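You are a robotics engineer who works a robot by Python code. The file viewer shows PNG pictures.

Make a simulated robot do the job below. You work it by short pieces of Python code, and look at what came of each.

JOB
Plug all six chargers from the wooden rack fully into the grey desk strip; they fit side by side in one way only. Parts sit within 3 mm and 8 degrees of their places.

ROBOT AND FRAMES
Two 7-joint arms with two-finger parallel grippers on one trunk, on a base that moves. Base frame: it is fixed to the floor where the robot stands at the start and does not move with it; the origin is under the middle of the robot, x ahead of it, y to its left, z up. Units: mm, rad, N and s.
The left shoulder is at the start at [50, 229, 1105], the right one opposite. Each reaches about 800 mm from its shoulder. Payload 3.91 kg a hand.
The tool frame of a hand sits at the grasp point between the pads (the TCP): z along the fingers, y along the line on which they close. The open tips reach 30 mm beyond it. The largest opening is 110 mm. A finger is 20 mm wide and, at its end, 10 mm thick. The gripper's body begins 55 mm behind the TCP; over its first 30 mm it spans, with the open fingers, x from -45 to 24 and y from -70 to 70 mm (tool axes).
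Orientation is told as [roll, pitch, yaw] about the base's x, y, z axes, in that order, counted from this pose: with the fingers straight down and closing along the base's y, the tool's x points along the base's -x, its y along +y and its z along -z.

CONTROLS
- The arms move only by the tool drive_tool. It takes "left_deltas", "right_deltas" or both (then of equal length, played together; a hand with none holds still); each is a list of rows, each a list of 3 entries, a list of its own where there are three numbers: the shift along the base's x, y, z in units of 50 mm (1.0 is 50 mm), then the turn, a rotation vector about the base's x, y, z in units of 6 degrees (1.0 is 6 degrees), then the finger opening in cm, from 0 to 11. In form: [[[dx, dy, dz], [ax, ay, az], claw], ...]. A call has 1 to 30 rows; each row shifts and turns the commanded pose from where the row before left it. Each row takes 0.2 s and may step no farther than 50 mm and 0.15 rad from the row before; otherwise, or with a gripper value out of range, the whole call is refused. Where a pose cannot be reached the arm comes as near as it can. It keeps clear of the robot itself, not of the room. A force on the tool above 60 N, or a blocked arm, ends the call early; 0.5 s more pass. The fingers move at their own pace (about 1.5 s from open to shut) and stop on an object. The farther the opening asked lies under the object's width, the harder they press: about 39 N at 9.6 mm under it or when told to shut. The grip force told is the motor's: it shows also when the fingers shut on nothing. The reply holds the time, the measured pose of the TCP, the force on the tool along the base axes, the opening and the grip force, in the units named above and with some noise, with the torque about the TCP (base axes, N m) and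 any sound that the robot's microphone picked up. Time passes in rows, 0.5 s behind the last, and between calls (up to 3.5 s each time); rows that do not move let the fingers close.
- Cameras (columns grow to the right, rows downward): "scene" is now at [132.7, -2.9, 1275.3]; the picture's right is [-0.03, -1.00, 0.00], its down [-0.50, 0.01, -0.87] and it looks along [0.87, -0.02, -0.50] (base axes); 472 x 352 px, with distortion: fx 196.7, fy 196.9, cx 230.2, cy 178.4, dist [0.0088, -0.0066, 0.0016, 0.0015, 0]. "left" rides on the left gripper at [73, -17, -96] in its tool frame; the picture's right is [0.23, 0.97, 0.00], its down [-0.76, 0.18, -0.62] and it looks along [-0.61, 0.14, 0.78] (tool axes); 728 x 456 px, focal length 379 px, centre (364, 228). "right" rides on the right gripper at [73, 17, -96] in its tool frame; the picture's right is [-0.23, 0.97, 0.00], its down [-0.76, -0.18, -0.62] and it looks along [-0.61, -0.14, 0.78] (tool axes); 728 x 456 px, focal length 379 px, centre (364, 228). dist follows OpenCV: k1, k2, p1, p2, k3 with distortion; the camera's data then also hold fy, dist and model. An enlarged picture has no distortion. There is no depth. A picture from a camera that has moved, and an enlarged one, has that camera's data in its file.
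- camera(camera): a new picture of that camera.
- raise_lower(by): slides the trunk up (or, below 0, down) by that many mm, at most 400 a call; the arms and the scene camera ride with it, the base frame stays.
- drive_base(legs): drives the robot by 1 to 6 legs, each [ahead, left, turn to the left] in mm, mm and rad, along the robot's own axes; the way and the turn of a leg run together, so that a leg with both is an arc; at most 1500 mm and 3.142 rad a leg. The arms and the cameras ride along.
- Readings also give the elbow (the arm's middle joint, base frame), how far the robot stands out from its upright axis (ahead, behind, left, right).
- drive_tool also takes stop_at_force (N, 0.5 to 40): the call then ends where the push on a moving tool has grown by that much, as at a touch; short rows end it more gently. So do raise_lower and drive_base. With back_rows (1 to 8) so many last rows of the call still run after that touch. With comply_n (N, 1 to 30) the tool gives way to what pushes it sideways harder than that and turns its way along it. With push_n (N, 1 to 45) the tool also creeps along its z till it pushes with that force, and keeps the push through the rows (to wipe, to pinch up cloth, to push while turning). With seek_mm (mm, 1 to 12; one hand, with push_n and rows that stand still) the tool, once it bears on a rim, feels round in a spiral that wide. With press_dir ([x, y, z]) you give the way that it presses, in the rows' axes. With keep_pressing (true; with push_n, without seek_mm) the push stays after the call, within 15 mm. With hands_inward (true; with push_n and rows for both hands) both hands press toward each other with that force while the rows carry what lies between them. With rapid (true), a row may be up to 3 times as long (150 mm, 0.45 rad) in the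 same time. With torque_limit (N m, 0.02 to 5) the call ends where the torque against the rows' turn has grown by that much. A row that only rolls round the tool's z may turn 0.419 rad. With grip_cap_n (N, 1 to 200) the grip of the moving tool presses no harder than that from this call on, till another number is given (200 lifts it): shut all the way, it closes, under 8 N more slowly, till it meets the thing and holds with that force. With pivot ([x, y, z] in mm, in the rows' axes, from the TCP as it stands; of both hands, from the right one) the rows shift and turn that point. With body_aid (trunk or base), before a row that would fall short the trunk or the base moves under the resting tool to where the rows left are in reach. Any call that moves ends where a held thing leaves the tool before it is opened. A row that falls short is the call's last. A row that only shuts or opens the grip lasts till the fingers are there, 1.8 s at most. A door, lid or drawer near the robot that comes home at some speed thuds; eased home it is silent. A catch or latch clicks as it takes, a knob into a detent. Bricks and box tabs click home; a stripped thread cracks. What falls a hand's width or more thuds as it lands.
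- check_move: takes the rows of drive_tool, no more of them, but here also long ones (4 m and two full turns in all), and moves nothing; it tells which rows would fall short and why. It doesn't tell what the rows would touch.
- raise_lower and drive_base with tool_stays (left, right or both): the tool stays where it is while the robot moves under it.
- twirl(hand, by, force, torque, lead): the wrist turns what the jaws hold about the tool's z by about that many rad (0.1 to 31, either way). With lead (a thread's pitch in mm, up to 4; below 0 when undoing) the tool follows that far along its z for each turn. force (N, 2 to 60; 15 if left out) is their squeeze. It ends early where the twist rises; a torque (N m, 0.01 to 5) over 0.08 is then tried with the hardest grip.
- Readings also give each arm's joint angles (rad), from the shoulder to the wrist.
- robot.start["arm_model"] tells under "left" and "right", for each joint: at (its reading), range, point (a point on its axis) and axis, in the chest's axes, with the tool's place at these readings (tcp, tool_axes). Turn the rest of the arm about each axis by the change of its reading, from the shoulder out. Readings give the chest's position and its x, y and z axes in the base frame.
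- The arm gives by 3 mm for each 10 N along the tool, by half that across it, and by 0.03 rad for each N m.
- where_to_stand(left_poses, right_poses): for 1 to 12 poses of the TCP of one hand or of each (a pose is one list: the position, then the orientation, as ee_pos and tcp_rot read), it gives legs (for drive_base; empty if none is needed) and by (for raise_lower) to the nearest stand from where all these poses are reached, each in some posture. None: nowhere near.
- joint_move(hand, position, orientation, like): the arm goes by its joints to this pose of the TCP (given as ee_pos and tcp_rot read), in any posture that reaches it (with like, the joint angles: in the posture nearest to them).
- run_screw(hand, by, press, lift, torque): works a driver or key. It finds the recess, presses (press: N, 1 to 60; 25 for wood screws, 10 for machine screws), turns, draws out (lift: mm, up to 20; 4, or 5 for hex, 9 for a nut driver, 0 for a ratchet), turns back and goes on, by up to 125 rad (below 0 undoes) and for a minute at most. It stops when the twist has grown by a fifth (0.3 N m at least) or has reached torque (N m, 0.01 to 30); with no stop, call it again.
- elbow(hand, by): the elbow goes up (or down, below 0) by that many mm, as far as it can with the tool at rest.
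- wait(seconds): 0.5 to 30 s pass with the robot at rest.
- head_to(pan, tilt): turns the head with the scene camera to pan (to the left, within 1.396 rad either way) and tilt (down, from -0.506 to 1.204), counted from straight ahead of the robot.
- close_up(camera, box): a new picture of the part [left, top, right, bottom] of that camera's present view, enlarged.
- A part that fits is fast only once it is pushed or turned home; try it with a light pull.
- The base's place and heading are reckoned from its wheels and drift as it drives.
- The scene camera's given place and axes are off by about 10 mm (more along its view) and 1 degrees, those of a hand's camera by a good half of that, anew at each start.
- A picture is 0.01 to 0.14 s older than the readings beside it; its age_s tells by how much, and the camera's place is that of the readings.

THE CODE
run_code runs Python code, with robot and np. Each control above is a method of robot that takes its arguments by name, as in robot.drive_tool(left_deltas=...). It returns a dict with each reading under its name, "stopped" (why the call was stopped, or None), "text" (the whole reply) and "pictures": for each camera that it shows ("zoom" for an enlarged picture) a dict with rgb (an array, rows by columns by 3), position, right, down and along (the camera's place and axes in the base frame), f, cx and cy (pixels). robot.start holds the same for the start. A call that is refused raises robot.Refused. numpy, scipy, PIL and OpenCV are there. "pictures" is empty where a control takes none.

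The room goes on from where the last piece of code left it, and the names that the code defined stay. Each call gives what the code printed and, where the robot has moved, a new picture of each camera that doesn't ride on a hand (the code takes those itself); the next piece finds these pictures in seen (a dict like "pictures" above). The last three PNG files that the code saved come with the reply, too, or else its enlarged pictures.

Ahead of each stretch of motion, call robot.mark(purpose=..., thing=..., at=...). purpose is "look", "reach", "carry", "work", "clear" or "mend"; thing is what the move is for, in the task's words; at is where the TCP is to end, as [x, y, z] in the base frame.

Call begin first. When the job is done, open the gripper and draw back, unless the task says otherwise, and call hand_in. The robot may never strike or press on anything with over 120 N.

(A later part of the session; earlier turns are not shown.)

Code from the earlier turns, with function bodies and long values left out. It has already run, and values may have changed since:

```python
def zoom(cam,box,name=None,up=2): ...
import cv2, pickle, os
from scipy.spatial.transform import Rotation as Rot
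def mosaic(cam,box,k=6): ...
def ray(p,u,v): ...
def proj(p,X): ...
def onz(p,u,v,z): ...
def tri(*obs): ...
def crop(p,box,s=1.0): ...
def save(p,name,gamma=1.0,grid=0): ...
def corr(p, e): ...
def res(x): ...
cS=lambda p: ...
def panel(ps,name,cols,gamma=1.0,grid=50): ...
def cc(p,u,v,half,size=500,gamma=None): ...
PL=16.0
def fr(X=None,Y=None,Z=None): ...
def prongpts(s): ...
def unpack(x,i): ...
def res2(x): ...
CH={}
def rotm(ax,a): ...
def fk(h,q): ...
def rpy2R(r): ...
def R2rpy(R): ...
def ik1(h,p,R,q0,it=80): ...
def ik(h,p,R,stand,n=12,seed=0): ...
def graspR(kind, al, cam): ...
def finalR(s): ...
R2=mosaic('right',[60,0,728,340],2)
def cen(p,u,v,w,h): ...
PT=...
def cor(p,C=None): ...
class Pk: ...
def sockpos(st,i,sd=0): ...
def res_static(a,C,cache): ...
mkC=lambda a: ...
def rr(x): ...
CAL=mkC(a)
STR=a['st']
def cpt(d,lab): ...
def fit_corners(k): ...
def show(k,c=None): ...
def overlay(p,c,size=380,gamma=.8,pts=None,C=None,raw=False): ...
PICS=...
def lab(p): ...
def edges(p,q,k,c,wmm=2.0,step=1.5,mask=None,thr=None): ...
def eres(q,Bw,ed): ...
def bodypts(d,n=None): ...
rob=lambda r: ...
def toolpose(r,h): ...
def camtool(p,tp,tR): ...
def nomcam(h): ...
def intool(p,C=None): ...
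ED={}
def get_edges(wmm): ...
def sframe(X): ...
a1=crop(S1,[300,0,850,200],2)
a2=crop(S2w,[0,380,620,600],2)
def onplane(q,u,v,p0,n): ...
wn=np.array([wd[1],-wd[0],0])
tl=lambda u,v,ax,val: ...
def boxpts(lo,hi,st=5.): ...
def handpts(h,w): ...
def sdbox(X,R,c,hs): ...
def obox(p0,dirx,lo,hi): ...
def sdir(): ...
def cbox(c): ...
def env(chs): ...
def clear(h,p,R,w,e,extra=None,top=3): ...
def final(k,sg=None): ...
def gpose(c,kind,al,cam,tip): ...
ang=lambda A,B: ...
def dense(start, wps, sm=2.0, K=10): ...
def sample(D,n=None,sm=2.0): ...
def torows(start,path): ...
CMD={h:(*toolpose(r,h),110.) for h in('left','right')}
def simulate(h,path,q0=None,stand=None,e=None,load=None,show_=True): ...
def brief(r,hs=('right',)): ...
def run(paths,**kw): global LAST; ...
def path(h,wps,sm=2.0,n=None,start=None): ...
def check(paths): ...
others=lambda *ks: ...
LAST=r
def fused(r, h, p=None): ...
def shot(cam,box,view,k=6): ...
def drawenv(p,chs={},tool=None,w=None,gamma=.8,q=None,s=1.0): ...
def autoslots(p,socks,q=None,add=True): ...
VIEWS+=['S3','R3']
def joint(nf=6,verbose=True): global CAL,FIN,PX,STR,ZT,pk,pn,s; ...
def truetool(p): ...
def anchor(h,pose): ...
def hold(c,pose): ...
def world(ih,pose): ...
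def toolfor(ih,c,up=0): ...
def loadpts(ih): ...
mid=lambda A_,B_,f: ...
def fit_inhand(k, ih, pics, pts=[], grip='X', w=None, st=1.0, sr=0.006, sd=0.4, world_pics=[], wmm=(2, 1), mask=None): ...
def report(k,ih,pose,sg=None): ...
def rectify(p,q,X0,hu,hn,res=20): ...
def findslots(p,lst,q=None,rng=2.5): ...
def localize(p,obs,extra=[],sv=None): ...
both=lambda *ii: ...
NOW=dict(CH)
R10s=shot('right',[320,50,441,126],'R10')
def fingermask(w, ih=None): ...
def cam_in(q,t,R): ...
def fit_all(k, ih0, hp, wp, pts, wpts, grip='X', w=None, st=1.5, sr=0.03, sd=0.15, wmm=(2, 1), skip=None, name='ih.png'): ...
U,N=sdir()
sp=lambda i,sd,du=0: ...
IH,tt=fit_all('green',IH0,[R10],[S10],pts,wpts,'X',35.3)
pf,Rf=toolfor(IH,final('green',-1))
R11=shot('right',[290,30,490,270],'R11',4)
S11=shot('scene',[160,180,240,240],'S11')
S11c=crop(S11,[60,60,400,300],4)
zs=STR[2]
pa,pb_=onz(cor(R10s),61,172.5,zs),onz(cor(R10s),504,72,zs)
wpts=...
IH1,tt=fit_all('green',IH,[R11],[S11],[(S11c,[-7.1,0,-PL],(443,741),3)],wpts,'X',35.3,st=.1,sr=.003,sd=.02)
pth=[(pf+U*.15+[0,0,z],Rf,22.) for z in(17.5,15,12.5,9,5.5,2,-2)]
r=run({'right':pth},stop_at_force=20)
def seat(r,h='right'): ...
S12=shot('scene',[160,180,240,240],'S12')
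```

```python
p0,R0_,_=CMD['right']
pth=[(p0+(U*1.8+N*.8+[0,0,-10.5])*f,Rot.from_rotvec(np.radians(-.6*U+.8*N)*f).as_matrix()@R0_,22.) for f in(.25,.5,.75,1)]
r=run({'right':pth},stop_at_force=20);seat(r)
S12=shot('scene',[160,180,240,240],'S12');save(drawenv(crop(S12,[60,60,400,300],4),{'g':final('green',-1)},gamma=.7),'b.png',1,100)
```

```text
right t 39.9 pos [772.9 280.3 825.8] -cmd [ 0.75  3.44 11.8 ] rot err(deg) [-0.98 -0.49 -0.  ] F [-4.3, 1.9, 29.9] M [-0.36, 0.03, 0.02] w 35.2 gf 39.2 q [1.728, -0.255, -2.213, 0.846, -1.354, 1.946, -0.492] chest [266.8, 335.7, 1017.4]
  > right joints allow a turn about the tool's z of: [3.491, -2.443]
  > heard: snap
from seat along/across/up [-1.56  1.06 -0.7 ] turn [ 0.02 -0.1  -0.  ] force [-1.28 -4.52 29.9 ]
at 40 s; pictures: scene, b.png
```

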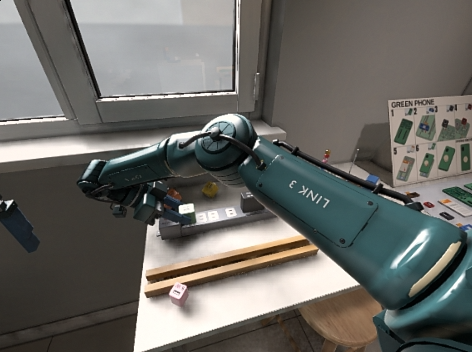

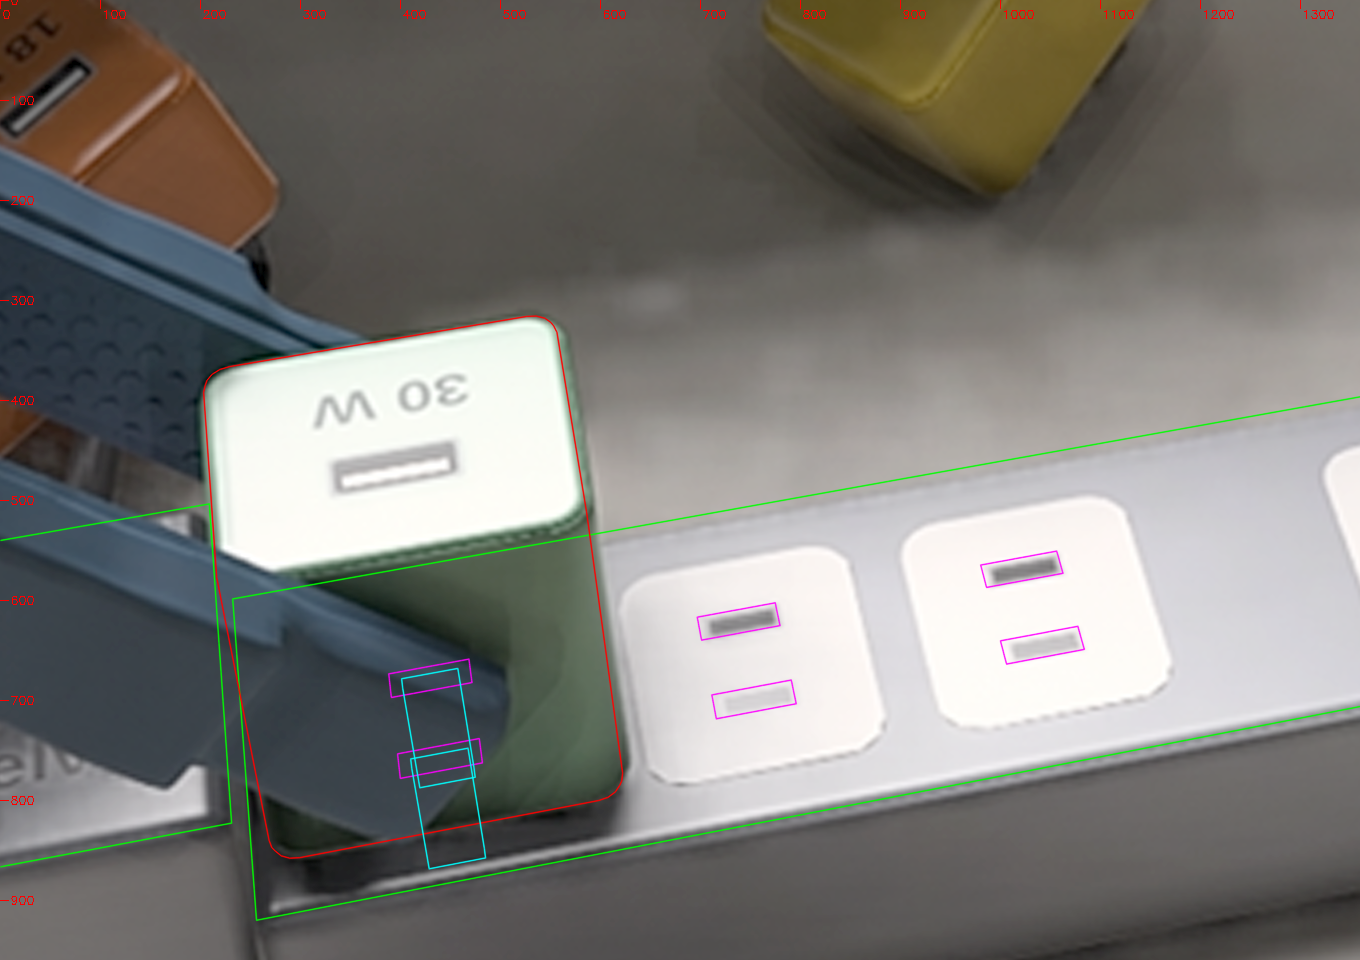

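```python
NOW['green']=final('green',-1)
for k in('pink','blue','orange','yellow'): NOW[k]=CH[k]
wo=lambda *ks:{k:c for k,c in NOW.items() if k not in ks}
STAND=[268.3,334.6,.004,1016]
for k,tip,w in(('yellow',[0,-3,9],47),('orange',[0,-6,8],54)):
  for al in(10,0,-10,-20):
    for cam in(1,-1):
        p,R=gpose(CH[k],'X',al,cam,tip);o=ik('right',p,R,STAND,5)[0];o2=ik('right',p,R,[268.3,334.6,.16,1000],5)[0]
        pr=p-R[:,2]*32
        print(k,al,cam,clear('right',p,R,w,env(wo(k)),top=2),'pre',clear('right',pr,R,w,env(wo(k)),top=1),'ik %.0f m%.2f j7 %.1f'%(o[0],-o[1],o[2][6]),'turned %.0f m%.2f'%(o2[0],-o2[1]))
```

```text
yellow 10 1 [(-14.4, 'cam', 'sill'), (2.3, 'body', 'sill')] pre [(-13.6, 'body', 'sill')] ik 0 m0.22 j7 1.8 turned 0 m0.13
yellow 10 -1 [(-5.2, 'body', 'sill'), (3.4, 'ring', 'sill')] pre [(-14.1, 'body', 'sill')] ik 0 m0.42 j7 -1.3 turned 0 m0.35
yellow 0 1 [(-3.6, 'cam', 'sill'), (8.9, 'body', 'sill')] pre [(-0.2, 'body', 'sill')] ik 0 m0.18 j7 1.8 turned 0 m0.09
yellow 0 -1 [(-1.9, 'body', 'sill'), (15.0, 'finger', 'table')] pre [(-10.9, 'body', 'sill')] ik 0 m0.37 j7 -1.2 turned 0 m0.29
yellow -10 1 [(12.2, 'cam', 'sill'), (13.6, 'body', 'orange')] pre [(14.3, 'body', 'green')] ik 0 m0.14 j7 1.9 turned 0 m0.08
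yellow -10 -1 [(5.5, 'body', 'sill'), (10.1, 'cam', 'head')] pre [(3.1, 'body', 'sill')] ik 0 m0.31 j7 -1.1 turned 0 m0.22
yellow -20 1 [(-2.8, 'body', 'green'), (-1.0, 'body', 'orange')] pre [(-1.5, 'body', 'green')] ik 0 m0.11 j7 1.9 turned 0 m0.09
yellow -20 -1 [(-5.8, 'cam', 'head'), (3.0, 'cam', 'orange')] pre [(-4.2, 'cam', 'head')] ik 0 m0.25 j7 -1.0 turned 0 m0.15
orange 10 1 [(-13.6, 'cam', 'sill'), (-7.1, 'ring', 'sill')] pre [(-14.5, 'body', 'sill')] ik 0 m0.19 j7 1.7 turned 0 m0.17
orange 10 -1 [(-7.1, 'ring', 'sill'), (-3.0, 'body', 'sill')] pre [(-14.2, 'body', 'sill')] ik 0 m0.20 j7 -1.4 turned 0 m0.36
orange 0 1 [(-5.2, 'cam', 'sill'), (3.7, 'body', 'sill')] pre [(-12.0, 'body', 'sill')] ik 0 m0.11 j7 1.7 turned 0 m0.14
orange 0 -1 [(-3.7, 'body', 'sill'), (4.6, 'ring', 'sill')] pre [(-13.8, 'body', 'sill')] ik 0 m0.12 j7 -1.4 turned 0 m0.31
orange -10 1 [(6.5, 'cam', 'sill'), (10.2, 'body', 'sill')] pre [(-2.0, 'body', 'sill')] ik 2 m0.03 j7 1.8 turned 0 m0.13
orange -10 -1 [(-0.7, 'body', 'sill'), (13.9, 'finger', 'table')] pre [(-11.2, 'body', 'sill')] ik 2 m0.03 j7 -1.4 turned 0 m0.25
orange -20 1 [(12.4, 'finger', 'table'), (19.0, 'cam', 'sill')] pre [(12.0, 'body', 'sill')] ik 7 m0.03 j7 1.9 turned 0 m0.12
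orange -20 -1 [(7.1, 'body', 'sill'), (12.4, 'finger', 'table')] pre [(-0.1, 'body', 'sill')] ik 7 m0.03 j7 -1.3 turned 0 m0.20
at 40 s; pictures: none, as the robot has not moved
```

```python
S13=shot('scene',[65,135,200,225],'S12')
tpose=toolpose(LAST,'right')
im=drawenv(S13,gamma=.5,s=1.8);q=cor(S13)
def wire(im,q,lo,hi,pose,s,col):
    C=np.array([[x,y,z] for x in(lo[0],hi[0]) for y in(lo[1],hi[1]) for z in(lo[2],hi[2])])@pose[1].T+pose[0];P_=proj(q,C)*s
    for i in range(8):
        for b in(1,2,4):
            if not i&b: cv2.line(im,tuple((P_[i]*16).astype(int)),tuple((P_[i|b]*16).astype(int)),col,1,cv2.LINE_AA,4)
wire(im,q,[-24,-56,-104],[24,56,-55],tpose,1.8,(255,255,0));wire(im,q,[-45,-58,-105],[-44.9,58,-55],tpose,1.8,(255,0,0));wire(im,q,[58,0,-135],[105,42,-85],tpose,1.8,(0,255,255))
save(im,'a.png',1,100)
Rv=shot('right',[0,0,728,456],'R12',1);Lv=shot('left',[0,0,728,456],'L12',1);panel([Rv,Lv],'b.png',2,.7)
```

```text
at 40 s; pictures: a.png, b.png
```

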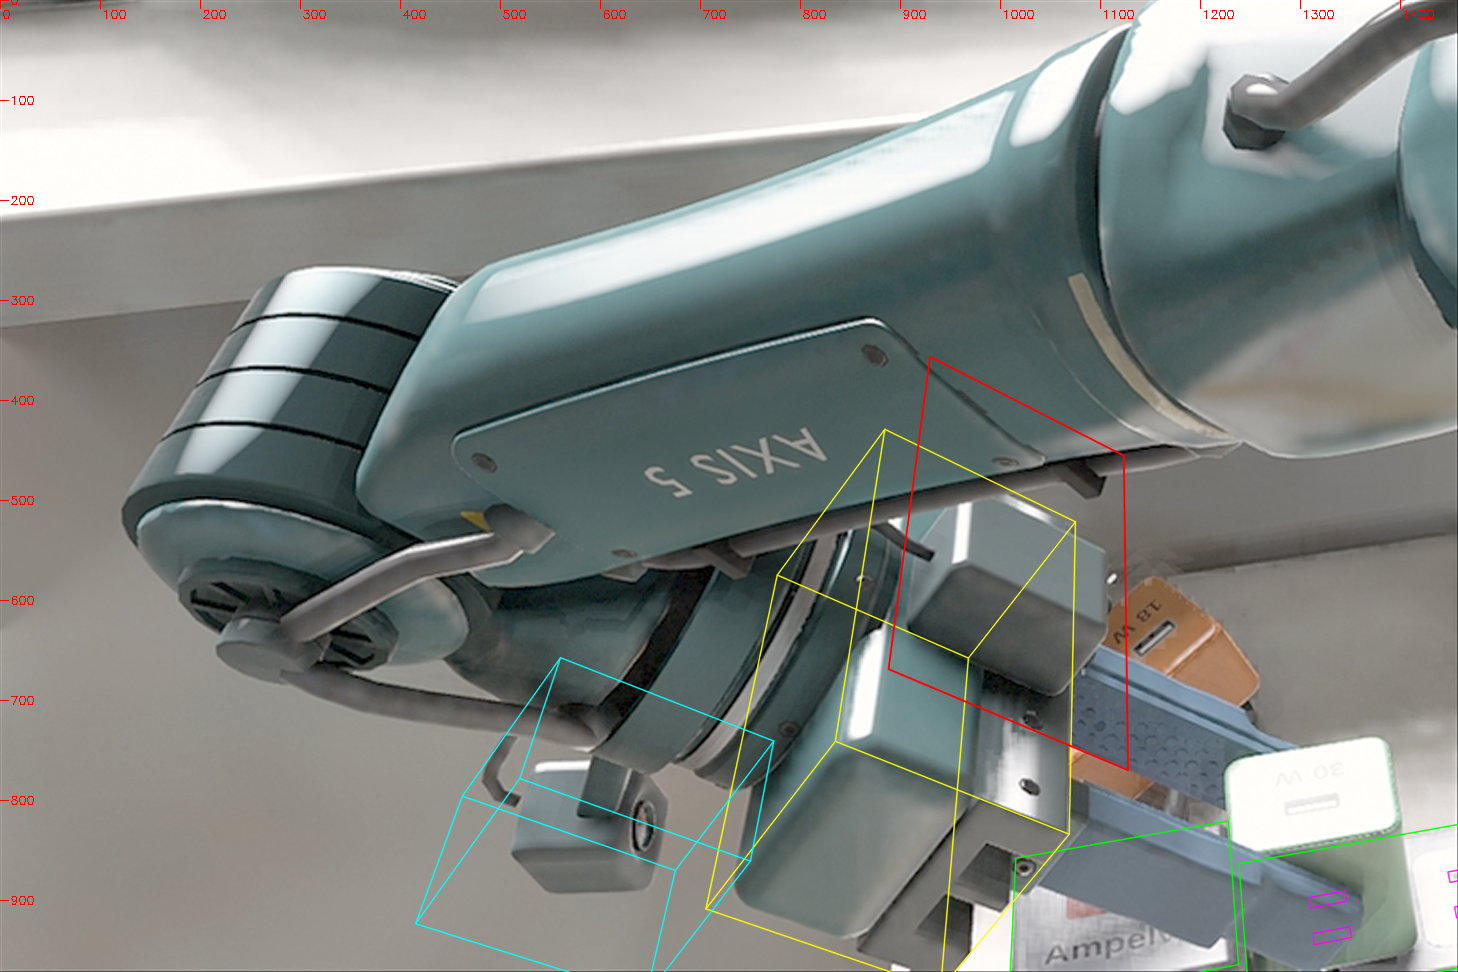

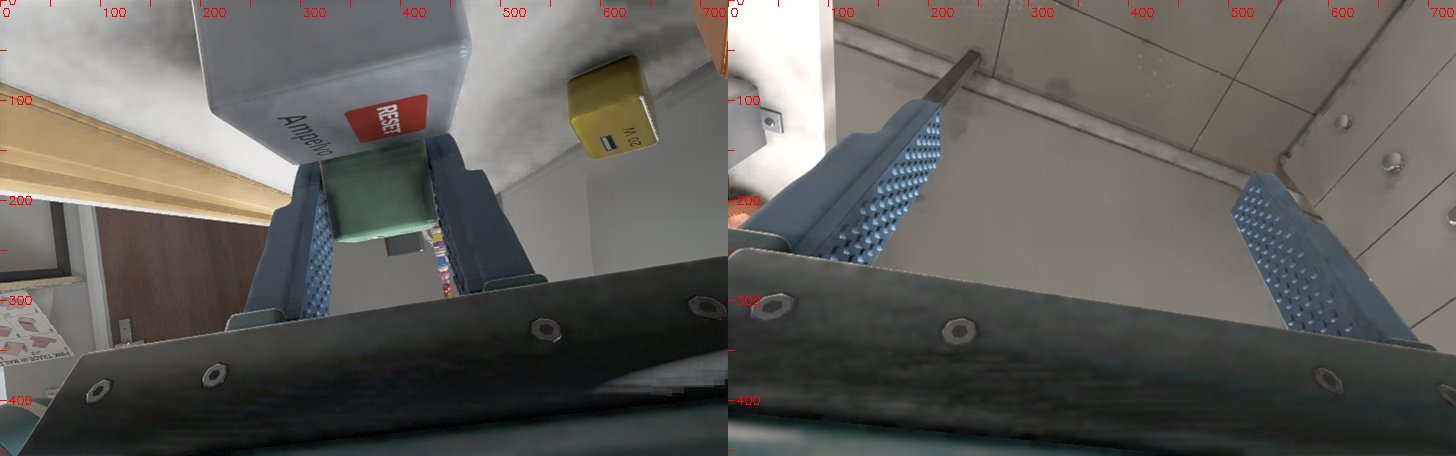

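```python
_old=handpts
def handpts(h,w):
    o=dict(_old(h,w));o['body']=BODY;return o
BODY=np.r_[boxpts([-24,-57,-105],[24,57,-55],6),boxpts([-45,-24,-98],[-24,24,-55],7)]
for k,tip,w in(('yellow',[0,-4,6],47),('orange',[0,-7,6],54)):
  for al in(0,-5,-10,-15,-20):
    for cam in(1,-1):
        p,R=gpose(CH[k],'X',al,cam,tip);o=ik('right',p,R,STAND,4)[0]
        pr=p-R[:,2]*(CH[k]['d'][3]+2)
        p2,R2_=gpose(final(k),'X',al,cam,tip);e2={**{a:final(a) for a in('pink','blue','yellow','orange') if a!=k},'green':NOW['green'],'black':NOW['black']}
        print(k,al,cam,clear('right',p,R,w,env(wo(k)),top=2),'pre',clear('right',pr,R,w,env(wo(k)),top=1),'ik %.0f m%.2f j7 %.1f'%(o[0],-o[1],o[2][6]),'put',clear('right',p2,R2_,w-6,env(e2),top=2))
```

```text
yellow 0 1 [(-3.9, 'cam', 'sill'), (12.0, 'body', 'sill')] pre [(1.2, 'body', 'sill')] ik 0 m0.19 j7 1.8 put [(6.0, 'finger', 'strip'), (12.4, 'finger', 'blue')]
yellow 0 -1 [(12.0, 'body', 'sill'), (12.0, 'finger', 'table')] pre [(1.2, 'body', 'sill')] ik 0 m0.38 j7 -1.2 put [(6.0, 'finger', 'strip'), (12.4, 'finger', 'blue')]
yellow -5 1 [(3.9, 'cam', 'sill'), (11.2, 'finger', 'table')] pre [(9.5, 'body', 'sill')] ik 0 m0.17 j7 1.8 put [(5.1, 'finger', 'strip'), (12.4, 'finger', 'blue')]
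yellow -5 -1 [(11.2, 'finger', 'table'), (16.5, 'cam', 'head')] pre [(9.5, 'body', 'sill')] ik 0 m0.35 j7 -1.1 put [(5.1, 'finger', 'strip'), (12.4, 'finger', 'blue')]
yellow -10 1 [(10.5, 'finger', 'table'), (11.8, 'cam', 'sill')] pre [(18.5, 'body', 'sill')] ik 0 m0.14 j7 1.9 put [(4.3, 'finger', 'strip'), (10.6, 'finger', 'black')]
yellow -10 -1 [(8.3, 'cam', 'orange'), (9.3, 'cam', 'head')] pre [(15.2, 'cam', 'head')] ik 0 m0.32 j7 -1.1 put [(4.3, 'finger', 'strip'), (10.6, 'finger', 'black')]
yellow -15 1 [(9.9, 'finger', 'table'), (17.9, 'body', 'orange')] pre [(20.7, 'body', 'green')] ik 0 m0.12 j7 1.9 put [(3.4, 'finger', 'strip'), (7.6, 'finger', 'black')]
yellow -15 -1 [(2.0, 'cam', 'head'), (4.0, 'cam', 'orange')] pre [(0.7, 'cam', 'head')] ik 0 m0.29 j7 -1.1 put [(3.4, 'finger', 'strip'), (7.6, 'finger', 'black')]
yellow -20 1 [(9.3, 'finger', 'table'), (12.3, 'body', 'green')] pre [(11.5, 'body', 'green')] ik 0 m0.11 j7 1.9 put [(2.6, 'finger', 'strip'), (6.2, 'finger', 'black')]
yellow -20 -1 [(-5.4, 'cam', 'head'), (2.7, 'cam', 'orange')] pre [(-6.2, 'cam', 'head')] ik 0 m0.26 j7 -1.0 put [(2.6, 'finger', 'strip'), (6.2, 'finger', 'black')]
orange 0 1 [(-4.8, 'cam', 'sill'), (5.0, 'ring', 'sill')] pre [(-13.0, 'body', 'sill')] ik 0 m0.11 j7 1.7 put [(6.0, 'finger', 'strip'), (17.4, 'finger', 'black')]
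orange 0 -1 [(5.0, 'ring', 'sill'), (5.4, 'body', 'sill')] pre [(-13.0, 'body', 'sill')] ik 0 m0.12 j7 -1.4 put [(6.0, 'finger', 'strip'), (17.4, 'finger', 'black')]
orange -5 1 [(0.8, 'cam', 'sill'), (8.6, 'body', 'sill')] pre [(-6.8, 'body', 'sill')] ik 0 m0.04 j7 1.7 put [(5.1, 'finger', 'strip'), (17.4, 'finger', 'black')]
orange -5 -1 [(8.6, 'body', 'sill'), (11.5, 'ring', 'sill')] pre [(-6.8, 'body', 'sill')] ik 0 m0.04 j7 -1.4 put [(5.1, 'finger', 'strip'), (17.4, 'finger', 'black')]
orange -10 1 [(6.8, 'cam', 'sill'), (11.6, 'finger', 'table')] pre [(-0.9, 'body', 'sill')] ik 2 m0.03 j7 1.8 put [(4.3, 'finger', 'strip'), (17.5, 'finger', 'black')]
orange -10 -1 [(11.6, 'finger', 'table'), (12.4, 'body', 'sill')] pre [(-0.9, 'body', 'sill')] ik 2 m0.03 j7 -1.4 put [(4.3, 'finger', 'strip'), (17.5, 'finger', 'black')]
orange -15 1 [(10.9, 'finger', 'table'), (13.0, 'cam', 'sill')] pre [(5.9, 'body', 'sill')] ik 4 m0.03 j7 1.8 put [(3.4, 'finger', 'strip'), (17.7, 'finger', 'black')]
orange -15 -1 [(10.9, 'finger', 'table'), (17.2, 'body', 'sill')] pre [(5.9, 'body', 'sill')] ik 4 m0.03 j7 -1.3 put [(3.4, 'finger', 'strip'), (17.7, 'finger', 'black')]
orange -20 1 [(10.2, 'finger', 'table'), (19.3, 'cam', 'sill')] pre [(13.5, 'body', 'sill')] ik 7 m0.03 j7 1.9 put [(2.6, 'finger', 'strip'), (17.9, 'finger', 'black')]
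orange -20 -1 [(10.2, 'finger', 'table'), (23.6, 'body', 'sill')] pre [(13.5, 'body', 'sill')] ik 7 m0.03 j7 -1.3 put [(2.6, 'finger', 'strip'), (17.9, 'finger', 'black')]
at 40 s; pictures: none, as the robot has not moved
```

```python
YT=[0,-4,6.5];yg,Ryg=gpose(CH['yellow'],'X',-7,-1,YT);Yc=CH['yellow']['R']
pre=yg-Ryg[:,2]*36-Yc[:,1]*3
wps=[(pf-Rf[:,2]*22+[0,0,42],Rf,52,18),(pre-Ryg[:,2]*55+[-28,8,18],mid(Rf,Ryg,.75),50,28),(pre-Ryg[:,2]*22+[-5,3,0],Ryg,50,20),(pre,Ryg,50,14)]
pth=path('right',wps,start=(pf,Rf,50))
q=simulate('right',pth,e=env(NOW))
for p_,R_,g_ in pth: print(p_.round(),clear('right',p_,R_,g_,env(NOW),top=2))
simulate('right',path('right',[(yg,Ryg,47,8)],start=(pre,Ryg,50)),q0=q,e=env(NOW))
check({'right':pth})
```

```text
right 14 rows; ik err 0.3 margin 0.03 q [ 1.89  0.07 -2.28  1.17 -1.57  1.42 -1.02] [(7.6, 0, 'finger', 'green'), (9.2, 0, 'finger', 'head'), (13.4, 0, 'finger', 'strip'), (14.4, 13, 'finger', 'yellow'), (15.0, 13, 'body', 'sill')]
[772. 280. 831.] [(7.6, 'finger', 'green'), (9.2, 'finger', 'head')]
[772. 284. 844.] [(7.6, 'finger', 'green'), (16.2, 'finger', 'head')]
[773. 289. 861.] [(8.3, 'finger', 'green'), (28.8, 'finger', 'head')]
[775. 291. 876.] [(18.2, 'finger', 'green'), (43.1, 'finger', 'head')]
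[783. 283. 884.] [(25.1, 'finger', 'green'), (52.5, 'finger', 'head')]
[795. 267. 887.] [(27.1, 'finger', 'green'), (60.4, 'finger', 'head')]
[808. 250. 888.] [(29.1, 'finger', 'green'), (57.6, 'body', 'sill')]
[820. 236. 887.] [(37.1, 'finger', 'green'), (47.1, 'body', 'sill')]
[831. 225. 879.] [(37.0, 'body', 'sill'), (43.5, 'finger', 'green')]
[842. 217. 864.] [(27.1, 'body', 'sill'), (44.9, 'finger', 'green')]
[852. 209. 850.] [(20.5, 'body', 'sill'), (40.0, 'finger', 'yellow')]
[860. 201. 839.] [(17.7, 'body', 'sill'), (25.8, 'finger', 'yellow')]
[865. 195. 832.] [(15.7, 'body', 'sill'), (17.1, 'finger', 'yellow')]
[866. 193. 829.] [(14.4, 'finger', 'yellow'), (15.0, 'body', 'sill')]
right 7 rows; ik err 0.1 margin 0.25 q [ 1.83  0.09 -2.31  1.13 -1.6   1.37 -1.04] [(7.1, 4, 'finger', 'yellow'), (11.4, 6, 'finger', 'table'), (13.2, 4, 'cam', 'head'), (13.9, 3, 'body', 'sill'), (15.2, 6, 'cam', 'orange')]
every row is in reach
at 40 s; pictures: scene
```

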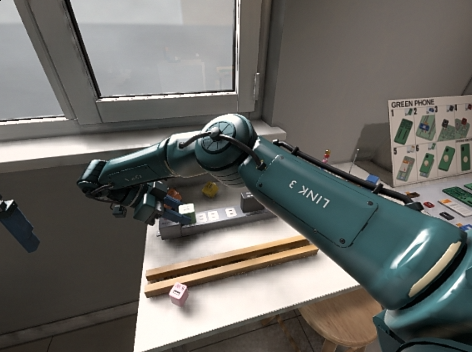

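```python
X,e=tri((cor(a1),905,186),(cor(a2),1010,138));f1=onz(cor(a1),940,232,X[2]);f2=onz(cor(a2),0,322,X[2]);print(X,f1,f2,onplane(cor(a2),0,370,f1,wn),[onplane(cor(R2),u,v,f1,wn) for u,v in((320,631),(640,614))])
dn=(f2-np.array([865.9,-98,0]))@wn;print('sill front moves by',dn)
assert abs(dn)<5
robot.mark(purpose='clear',thing='green charger',at=wps[0][0].tolist())
p0,R0_,_=CMD['right']
r=run({'right':[((p0+pf)/2,mid(R0_,Rf,.5),22.),(pf-[0,0,1],Rf,22.),(pf-[0,0,1],Rf,50.)]})
robot.mark(purpose='reach',thing='yellow charger',at=yg.tolist())
r=run({'right':path('right',wps)})
R14=shot('right',[100,0,728,340],'R14',2);R14y=shot('right',[300,90,480,260],'R14');S14=shot('scene',[145,130,290,245],'S14')
save(drawenv(R14,NOW,R14['tool'],50),'a.png',1,100);save(drawenv(S14,NOW,R14['tool'],50,gamma=.65,s=1.5),'b.png',1,100)
```

```text
[928.19 -82.14 949.52] [864.1  -97.76 949.52] [944.41 462.56 949.52] [946.09 471.47 922.72] [array([869.4 , -60.98, 922.82]), array([894.77, 115.17, 923.44])]
sill front moves by -2.2098011219443934
right t 40.8 pos [771.5 279.4 824.5] -cmd [-0.13  0.49 -1.  ] rot err(deg) [-0.06 -0.13  0.01] F [0.3, 0.5, -0.1] M [-0.03, -0.01, -0.02] w 50.1 gf 0.2 q [1.733, -0.25, -2.211, 0.866, -1.353, 1.941, -0.478] chest [269.1, 333.8, 1017.6]
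  > right joints allow a turn about the tool's z of: [3.491, -2.443]
right t 43.9 pos [865.4 195.4 828.8] -cmd [-0.76  2.57 -0.45] rot err(deg) [ 0.1  -0.02  0.08] F [0.3, 0.0, 0.2] M [0.0, 0.01, 0.02] w 50.5 gf 0.0 q [1.843, 0.096, -2.201, 1.169, -1.648, 1.473, -1.025] chest [269.1, 333.8, 1017.9]
  > right joints allow a turn about the tool's z of: [4.014, -1.92]
at 44 s; pictures: scene, a.png, b.png
```

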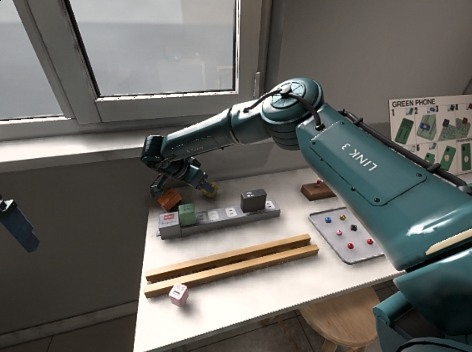

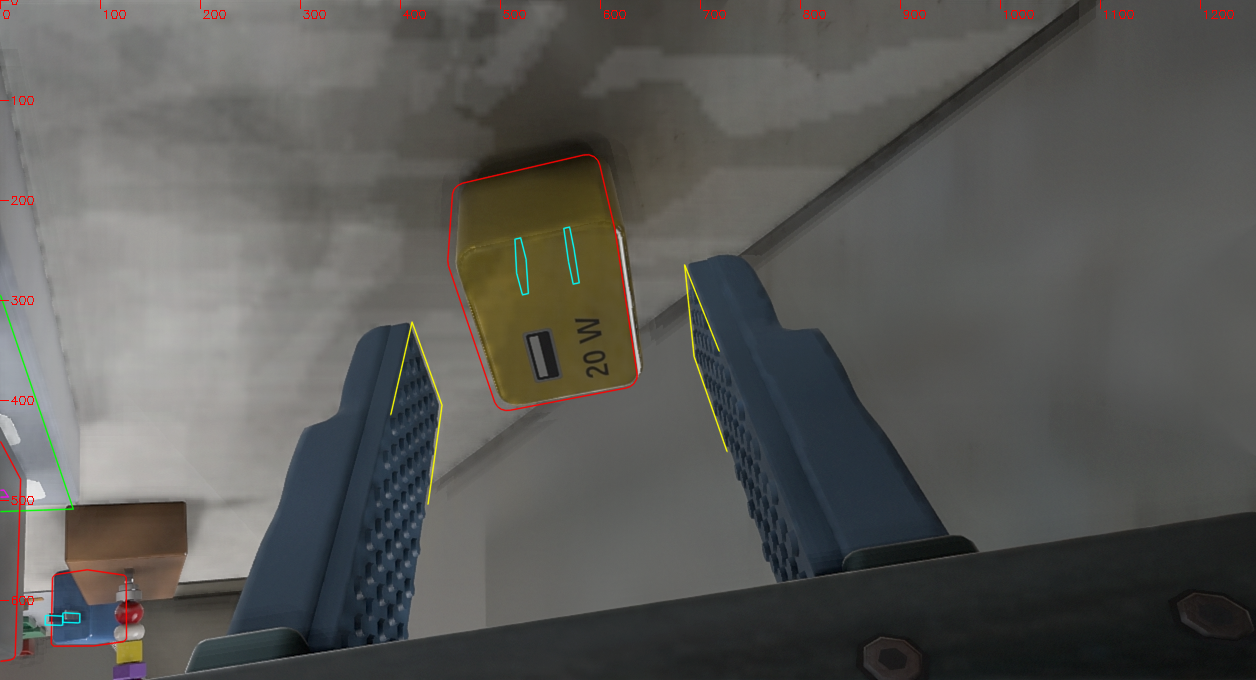

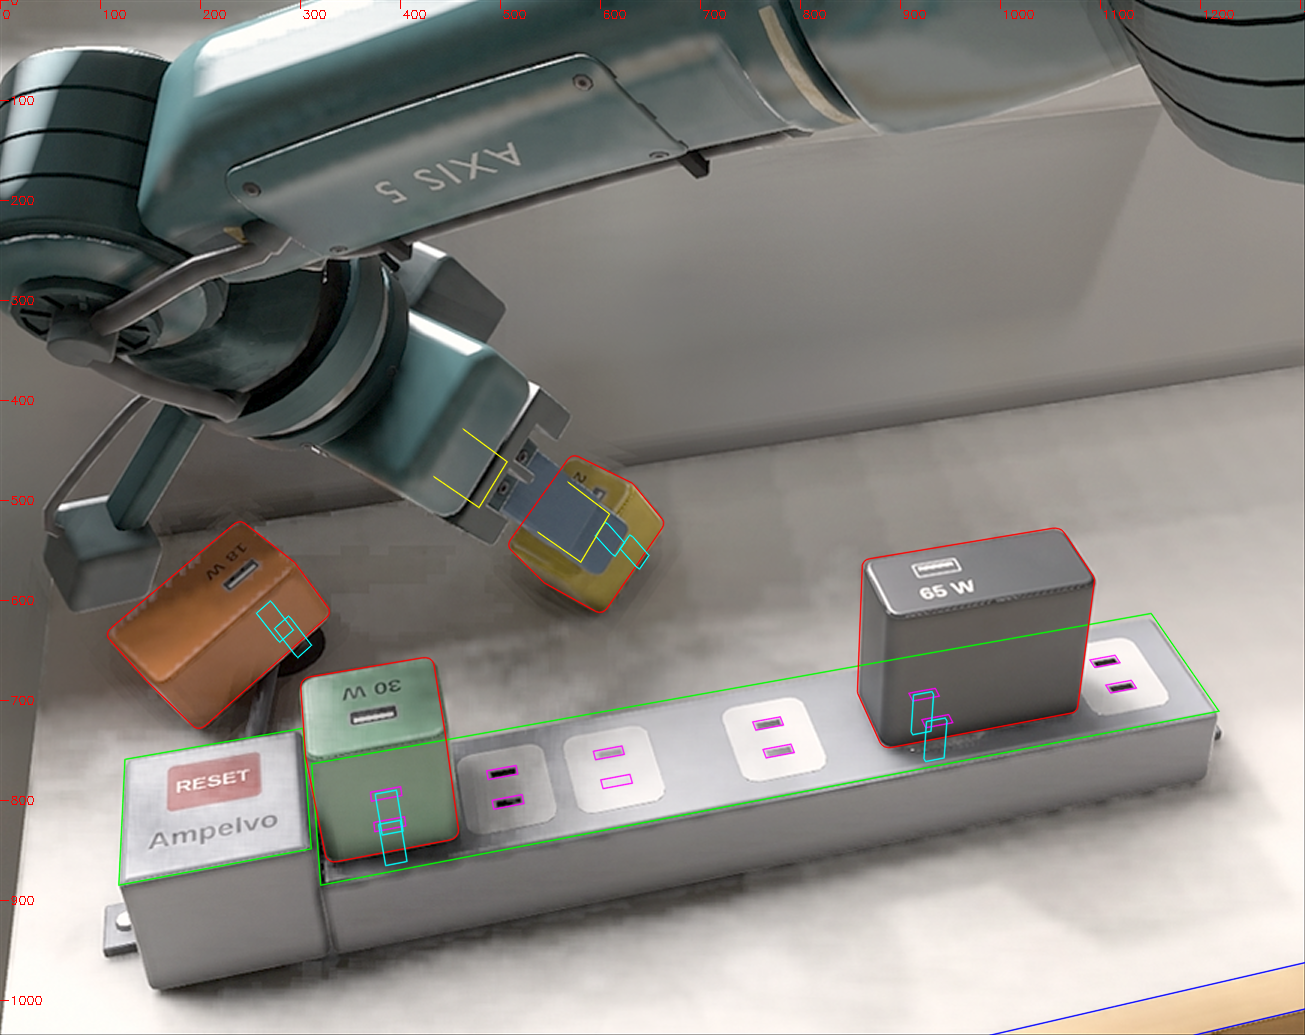

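```python
VIEWS.append('R14');CAL['V']['R14']=np.zeros(6)
for k,uv in{'wood':(66,504),'woodtn':(65,561),'woodtf':(187,553)}.items(): PT[k].append((R14,*uv))
PICS['yellow'].append(R14y)
get_edges(2.5);joint(5,False);get_edges(1.3);joint(5)
panel([overlay(p,CH['yellow'],450,pts=ed[:,3:5],gamma=.6) for p,ed,sc in ED['yellow']],'a.png',3,grid=0)
print(truetool(R14)[0]-CMD['right'][0])
```

```text
147.14202035220106 2253 zt 760.4248380247606 [769.41 259.97 789.92  -0.14  35.02  68.07 119.07 171.03 233.91] -8.064194386337663 [35.02 33.05 51.01 51.96 62.88] fin [ 9.75 55.81 29.75]
[[ 1.43  0.29  0.17 -1.43  6.63 -9.83]
 [ 0.48 -0.01  0.35 -3.1   4.78  7.72]
 [-0.07  0.66 -0.02 -6.84  2.48  0.62]] [ 0.01 -3.73 -0.04]
{'R3': array([ 0.02,  0.06, -0.03,  0.15, -0.04,  0.47]), 'R5': array([ 0.11, -0.05,  0.12, -0.08, -0.32,  0.06]), 'R8': array([-0.03,  0.06, -0.09,  0.36,  0.05,  0.03]), 'R14': array([-0.08, -0.03, -0.05, -0.29,  0.5 , -0.24])}
green t [622.63 -25.33 783.05] d [ 35.55 -19.36  19.01  41.23] X [ 0.75  0.62 -0.24] Y [0.06 0.3  0.95] Z [ 0.66 -0.73  0.18] low 761.1 775.4
black t [679.77 274.6  775.  ] d [ 28.81 -20.57  45.48  53.47] X [-0.  0.  1.] Y [-0.65 -0.76  0.  ] Z [ 0.76 -0.65  0.  ] low 760.6 767.9
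blue t [ 688.06 -326.44  794.39] d [ 28.79 -34.19  17.2   45.57] X [0.92 0.38 0.  ] Y [-0. -0.  1.] Z [ 0.38 -0.92 -0.  ] low 760.2 791.2
pink t [586.54 318.64 776.29] d [ 26.08 -12.02  12.06  31.14] X [ 0.71 -0.71 -0.  ] Y [ 0.71  0.71 -0.  ] Z [ 0. -0.  1.] low 776.3 760.3
orange t [890.85 274.63 776.05] d [ 40.44 -45.19  13.9   26.88] X [-0.94 -0.34  0.06] Y [ 0.34 -0.88  0.33] Z [-0.06  0.33  0.94] low 760.3 759.5
yellow t [889.28 148.45 774.6 ] d [ 31.92 -28.24  14.25  30.02] X [-0.89 -0.46  0.01] Y [ 0.4  -0.76  0.51] Z [-0.23  0.46  0.86] low 760.4 759.2
[ 0.41  1.62 -0.19]
at 44 s; pictures: a.png
```

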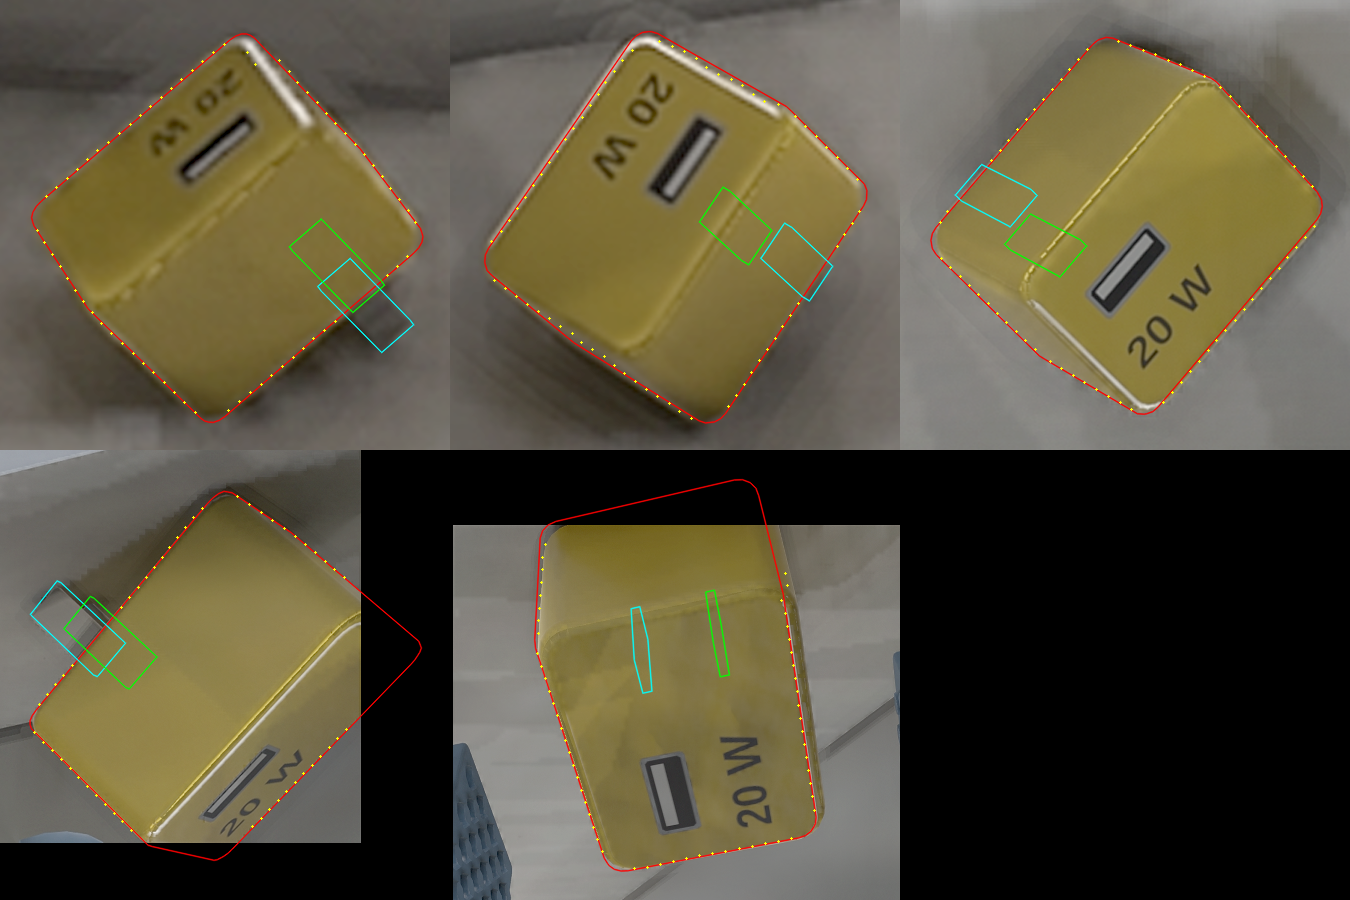

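```python
anchor('right',truetool(R14))
CH['yellow']['t']=CH['yellow']['t']-.5*CH['yellow']['R'][:,0];CH['yellow']['d'][0]=32.9;NOW['yellow']=CH['yellow']
yg,Ryg=gpose(CH['yellow'],'X',-7,-1,YT)
pth=path('right',[(yg-Ryg[:,2]*16,Ryg,49,12),(yg,Ryg,48,9)],sm=1.3);simulate('right',pth,e=env(NOW))
r=run({'right':pth+[(yg,Ryg,20.)]})
R15=shot('right',[270,80,510,330],'R15',3)
IH0=hold(CH['yellow'],(yg,Ryg));IH=fit_inhand('yellow',IH0,[R15],[],'X',r['right_grip_width'],sd=.2,sr=.01)
NOW.pop('yellow')
ph,Rh=toolfor(IH,final('yellow'),PL+20);print(ph,R2rpy(Rh))
def yawway(Ra,Rb,sign,f):
    # the way from Ra to Rb that turns about the vertical in the given sense
    az=lambda R:np.arctan2(R[1,1],R[0,1]);d=(az(Rb)-az(Ra))*sign%(2*np.pi)*sign
    return lambda f,g=None:rotm([0,0,1],d*f)@mid(Ra,rotm([0,0,1],-d)@Rb,f if g is None else g),d
Yw,d_=yawway(Ryg,Rh,-1,0);print(np.degrees(d_))
wps=[(yg-Ryg[:,2]*30,Ryg,20,12),(yg-Ryg[:,2]*80+[-30,5,15],Yw(0,.1),20,22),(np.array([790,195,915.]),Yw(.2,.6),20,25,.135),(np.array([765,165,910.]),Yw(.55,1),20,25,.135),(ph+[0,0,32],Yw(1,1),20,25,.135),(ph,Rh,20,12)]
pth=path('right',wps);simulate('right',pth,e=env(NOW),load=loadpts(IH));check({'right':pth})
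```

```text
anchor [ 0.41  1.62 -0.19] [ 0.   -0.04  0.06]
right 5 rows; ik err 0.2 margin 0.33 q [ 1.79  0.12 -2.23  1.12 -1.68  1.42 -1.05] [(7.5, 2, 'finger', 'yellow'), (11.2, 4, 'finger', 'table'), (12.9, 1, 'body', 'sill'), (14.0, 4, 'cam', 'orange'), (14.6, 3, 'cam', 'head')]
right t 46.0 pos [878.2 172.  801. ] -cmd [-0.16  0.88 -0.83] rot err(deg) [ 0.35 -0.09 -0.1 ] F [-1.0, 0.0, 0.5] M [0.0, -0.04, 0.04] w 33.2 gf 39.0 q [1.785, 0.12, -2.229, 1.124, -1.681, 1.419, -1.044] chest [269.1, 333.8, 1017.9]
  > right joints allow a turn about the tool's z of: [4.014, -1.92]
in hand: turn [-0.09  0.36  0.09] shift [-1.25 -0.13  0.1 ] d [ 33.09 -28.02  14.09  29.97] cost 20.7 sd [0.2  0.51 0.17 0.32 0.14 0.48]
[751.24 133.06 862.09] [-0.   -0.13  1.43]
-215.51657663453452
right 39 rows; ik err 0.3 margin 0.16 q [ 2.23  0.64 -2.4   1.71 -0.98  1.06  2.42] [(1.9, 0, 'load', 'table'), (3.2, 36, 'load', 'black'), (12.4, 2, 'body', 'sill'), (13.9, 0, 'finger', 'table'), (14.3, 38, 'finger', 'black')]
every row is in reach
at 46 s; pictures: scene, ih.png
```

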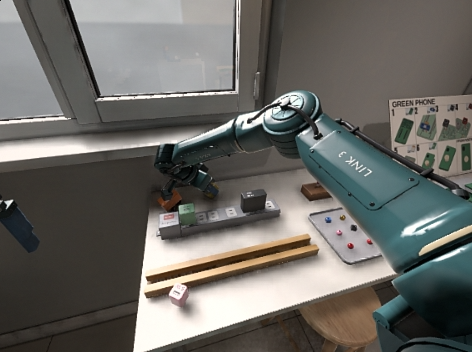

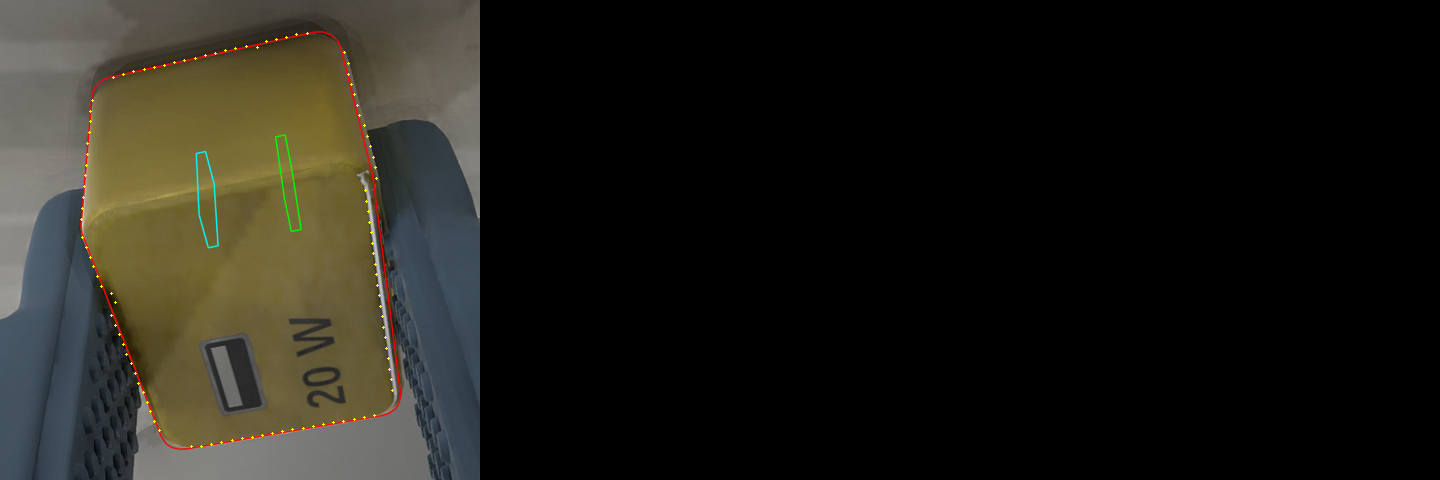

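```python
hvp=ph-U*6
w1=[(yg-Ryg[:,2]*30,Ryg,20,14),(yg-Ryg[:,2]*80+[-30,5,15],Yw(0.01,.1),20,26),(np.array([790,195,915.]),Yw(.2,.6),20,28,.143),(np.array([765,165,912.]),Yw(.55,1),20,25,.143),(hvp+[0,4,45],Yw(.8,1),20,25,.143)]
pa_=path('right',w1,sm=1.6);pb_=path('right',[(hvp+[0,0,28],Rh,20,25,.14),(hvp,Rh,20,13)],sm=1.6,start=pa_[-1]);print(len(pa_),len(pb_))
simulate('right',pa_+pb_,e=env(NOW),load=loadpts(IH));assert len(pa_)<=30
robot.mark(purpose='carry',thing='yellow charger to the fourth socket of the desk strip',at=toolfor(IH,final('yellow'))[0].tolist())
r=run({'right':pa_});assert not r['stopped'];r=run({'right':pb_})
R16=shot('right',[230,0,560,330],'R16',4);S16=shot('scene',[180,170,290,245],'S16')
save(drawenv(R16,{'g':world(IH,R16['tool']),**NOW}),'a.png',1,100);save(drawenv(S16,{'g':world(IH,R16['tool'])},s=2.),'b.png',1,100)
```

```text
28 9
right 37 rows; ik err 0.3 margin 0.17 q [ 2.23  0.63 -2.39  1.71 -0.97  1.06  2.43] [(3.0, 0, 'load', 'table'), (9.2, 34, 'load', 'black'), (12.0, 1, 'body', 'sill'), (14.8, 0, 'cam', 'head'), (15.0, 0, 'finger', 'table')]
right t 52.0 pos [752.  142.6 907.4] -cmd [-0.09 -0.4   0.31] rot err(deg) [-0.18 -0.08  0.06] F [-0.1, -0.1, 0.1] M [-0.01, 0.03, 0.0] w 33.2 gf 39.1 q [2.171, 0.649, -2.187, 1.602, -0.972, 1.34, 1.688] chest [268.9, 333.3, 1013.2]
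  > right joints allow a turn about the tool's z of: [1.396, -4.712]
right t 54.2 pos [751.3 139.  863. ] -cmd [-0.79  0.    0.91] rot err(deg) [-0.24  0.13  0.2 ] F [-0.4, 0.7, -1.5] M [0.08, -0.03, 0.0] w 33.2 gf 38.9 q [2.115, 0.703, -2.22, 1.71, -1.108, 1.162, 2.496] chest [268.7, 334.3, 1018.4]
  > right joints allow a turn about the tool's z of: [0.524, -5.585]
at 54 s; pictures: scene, a.png, b.png
```

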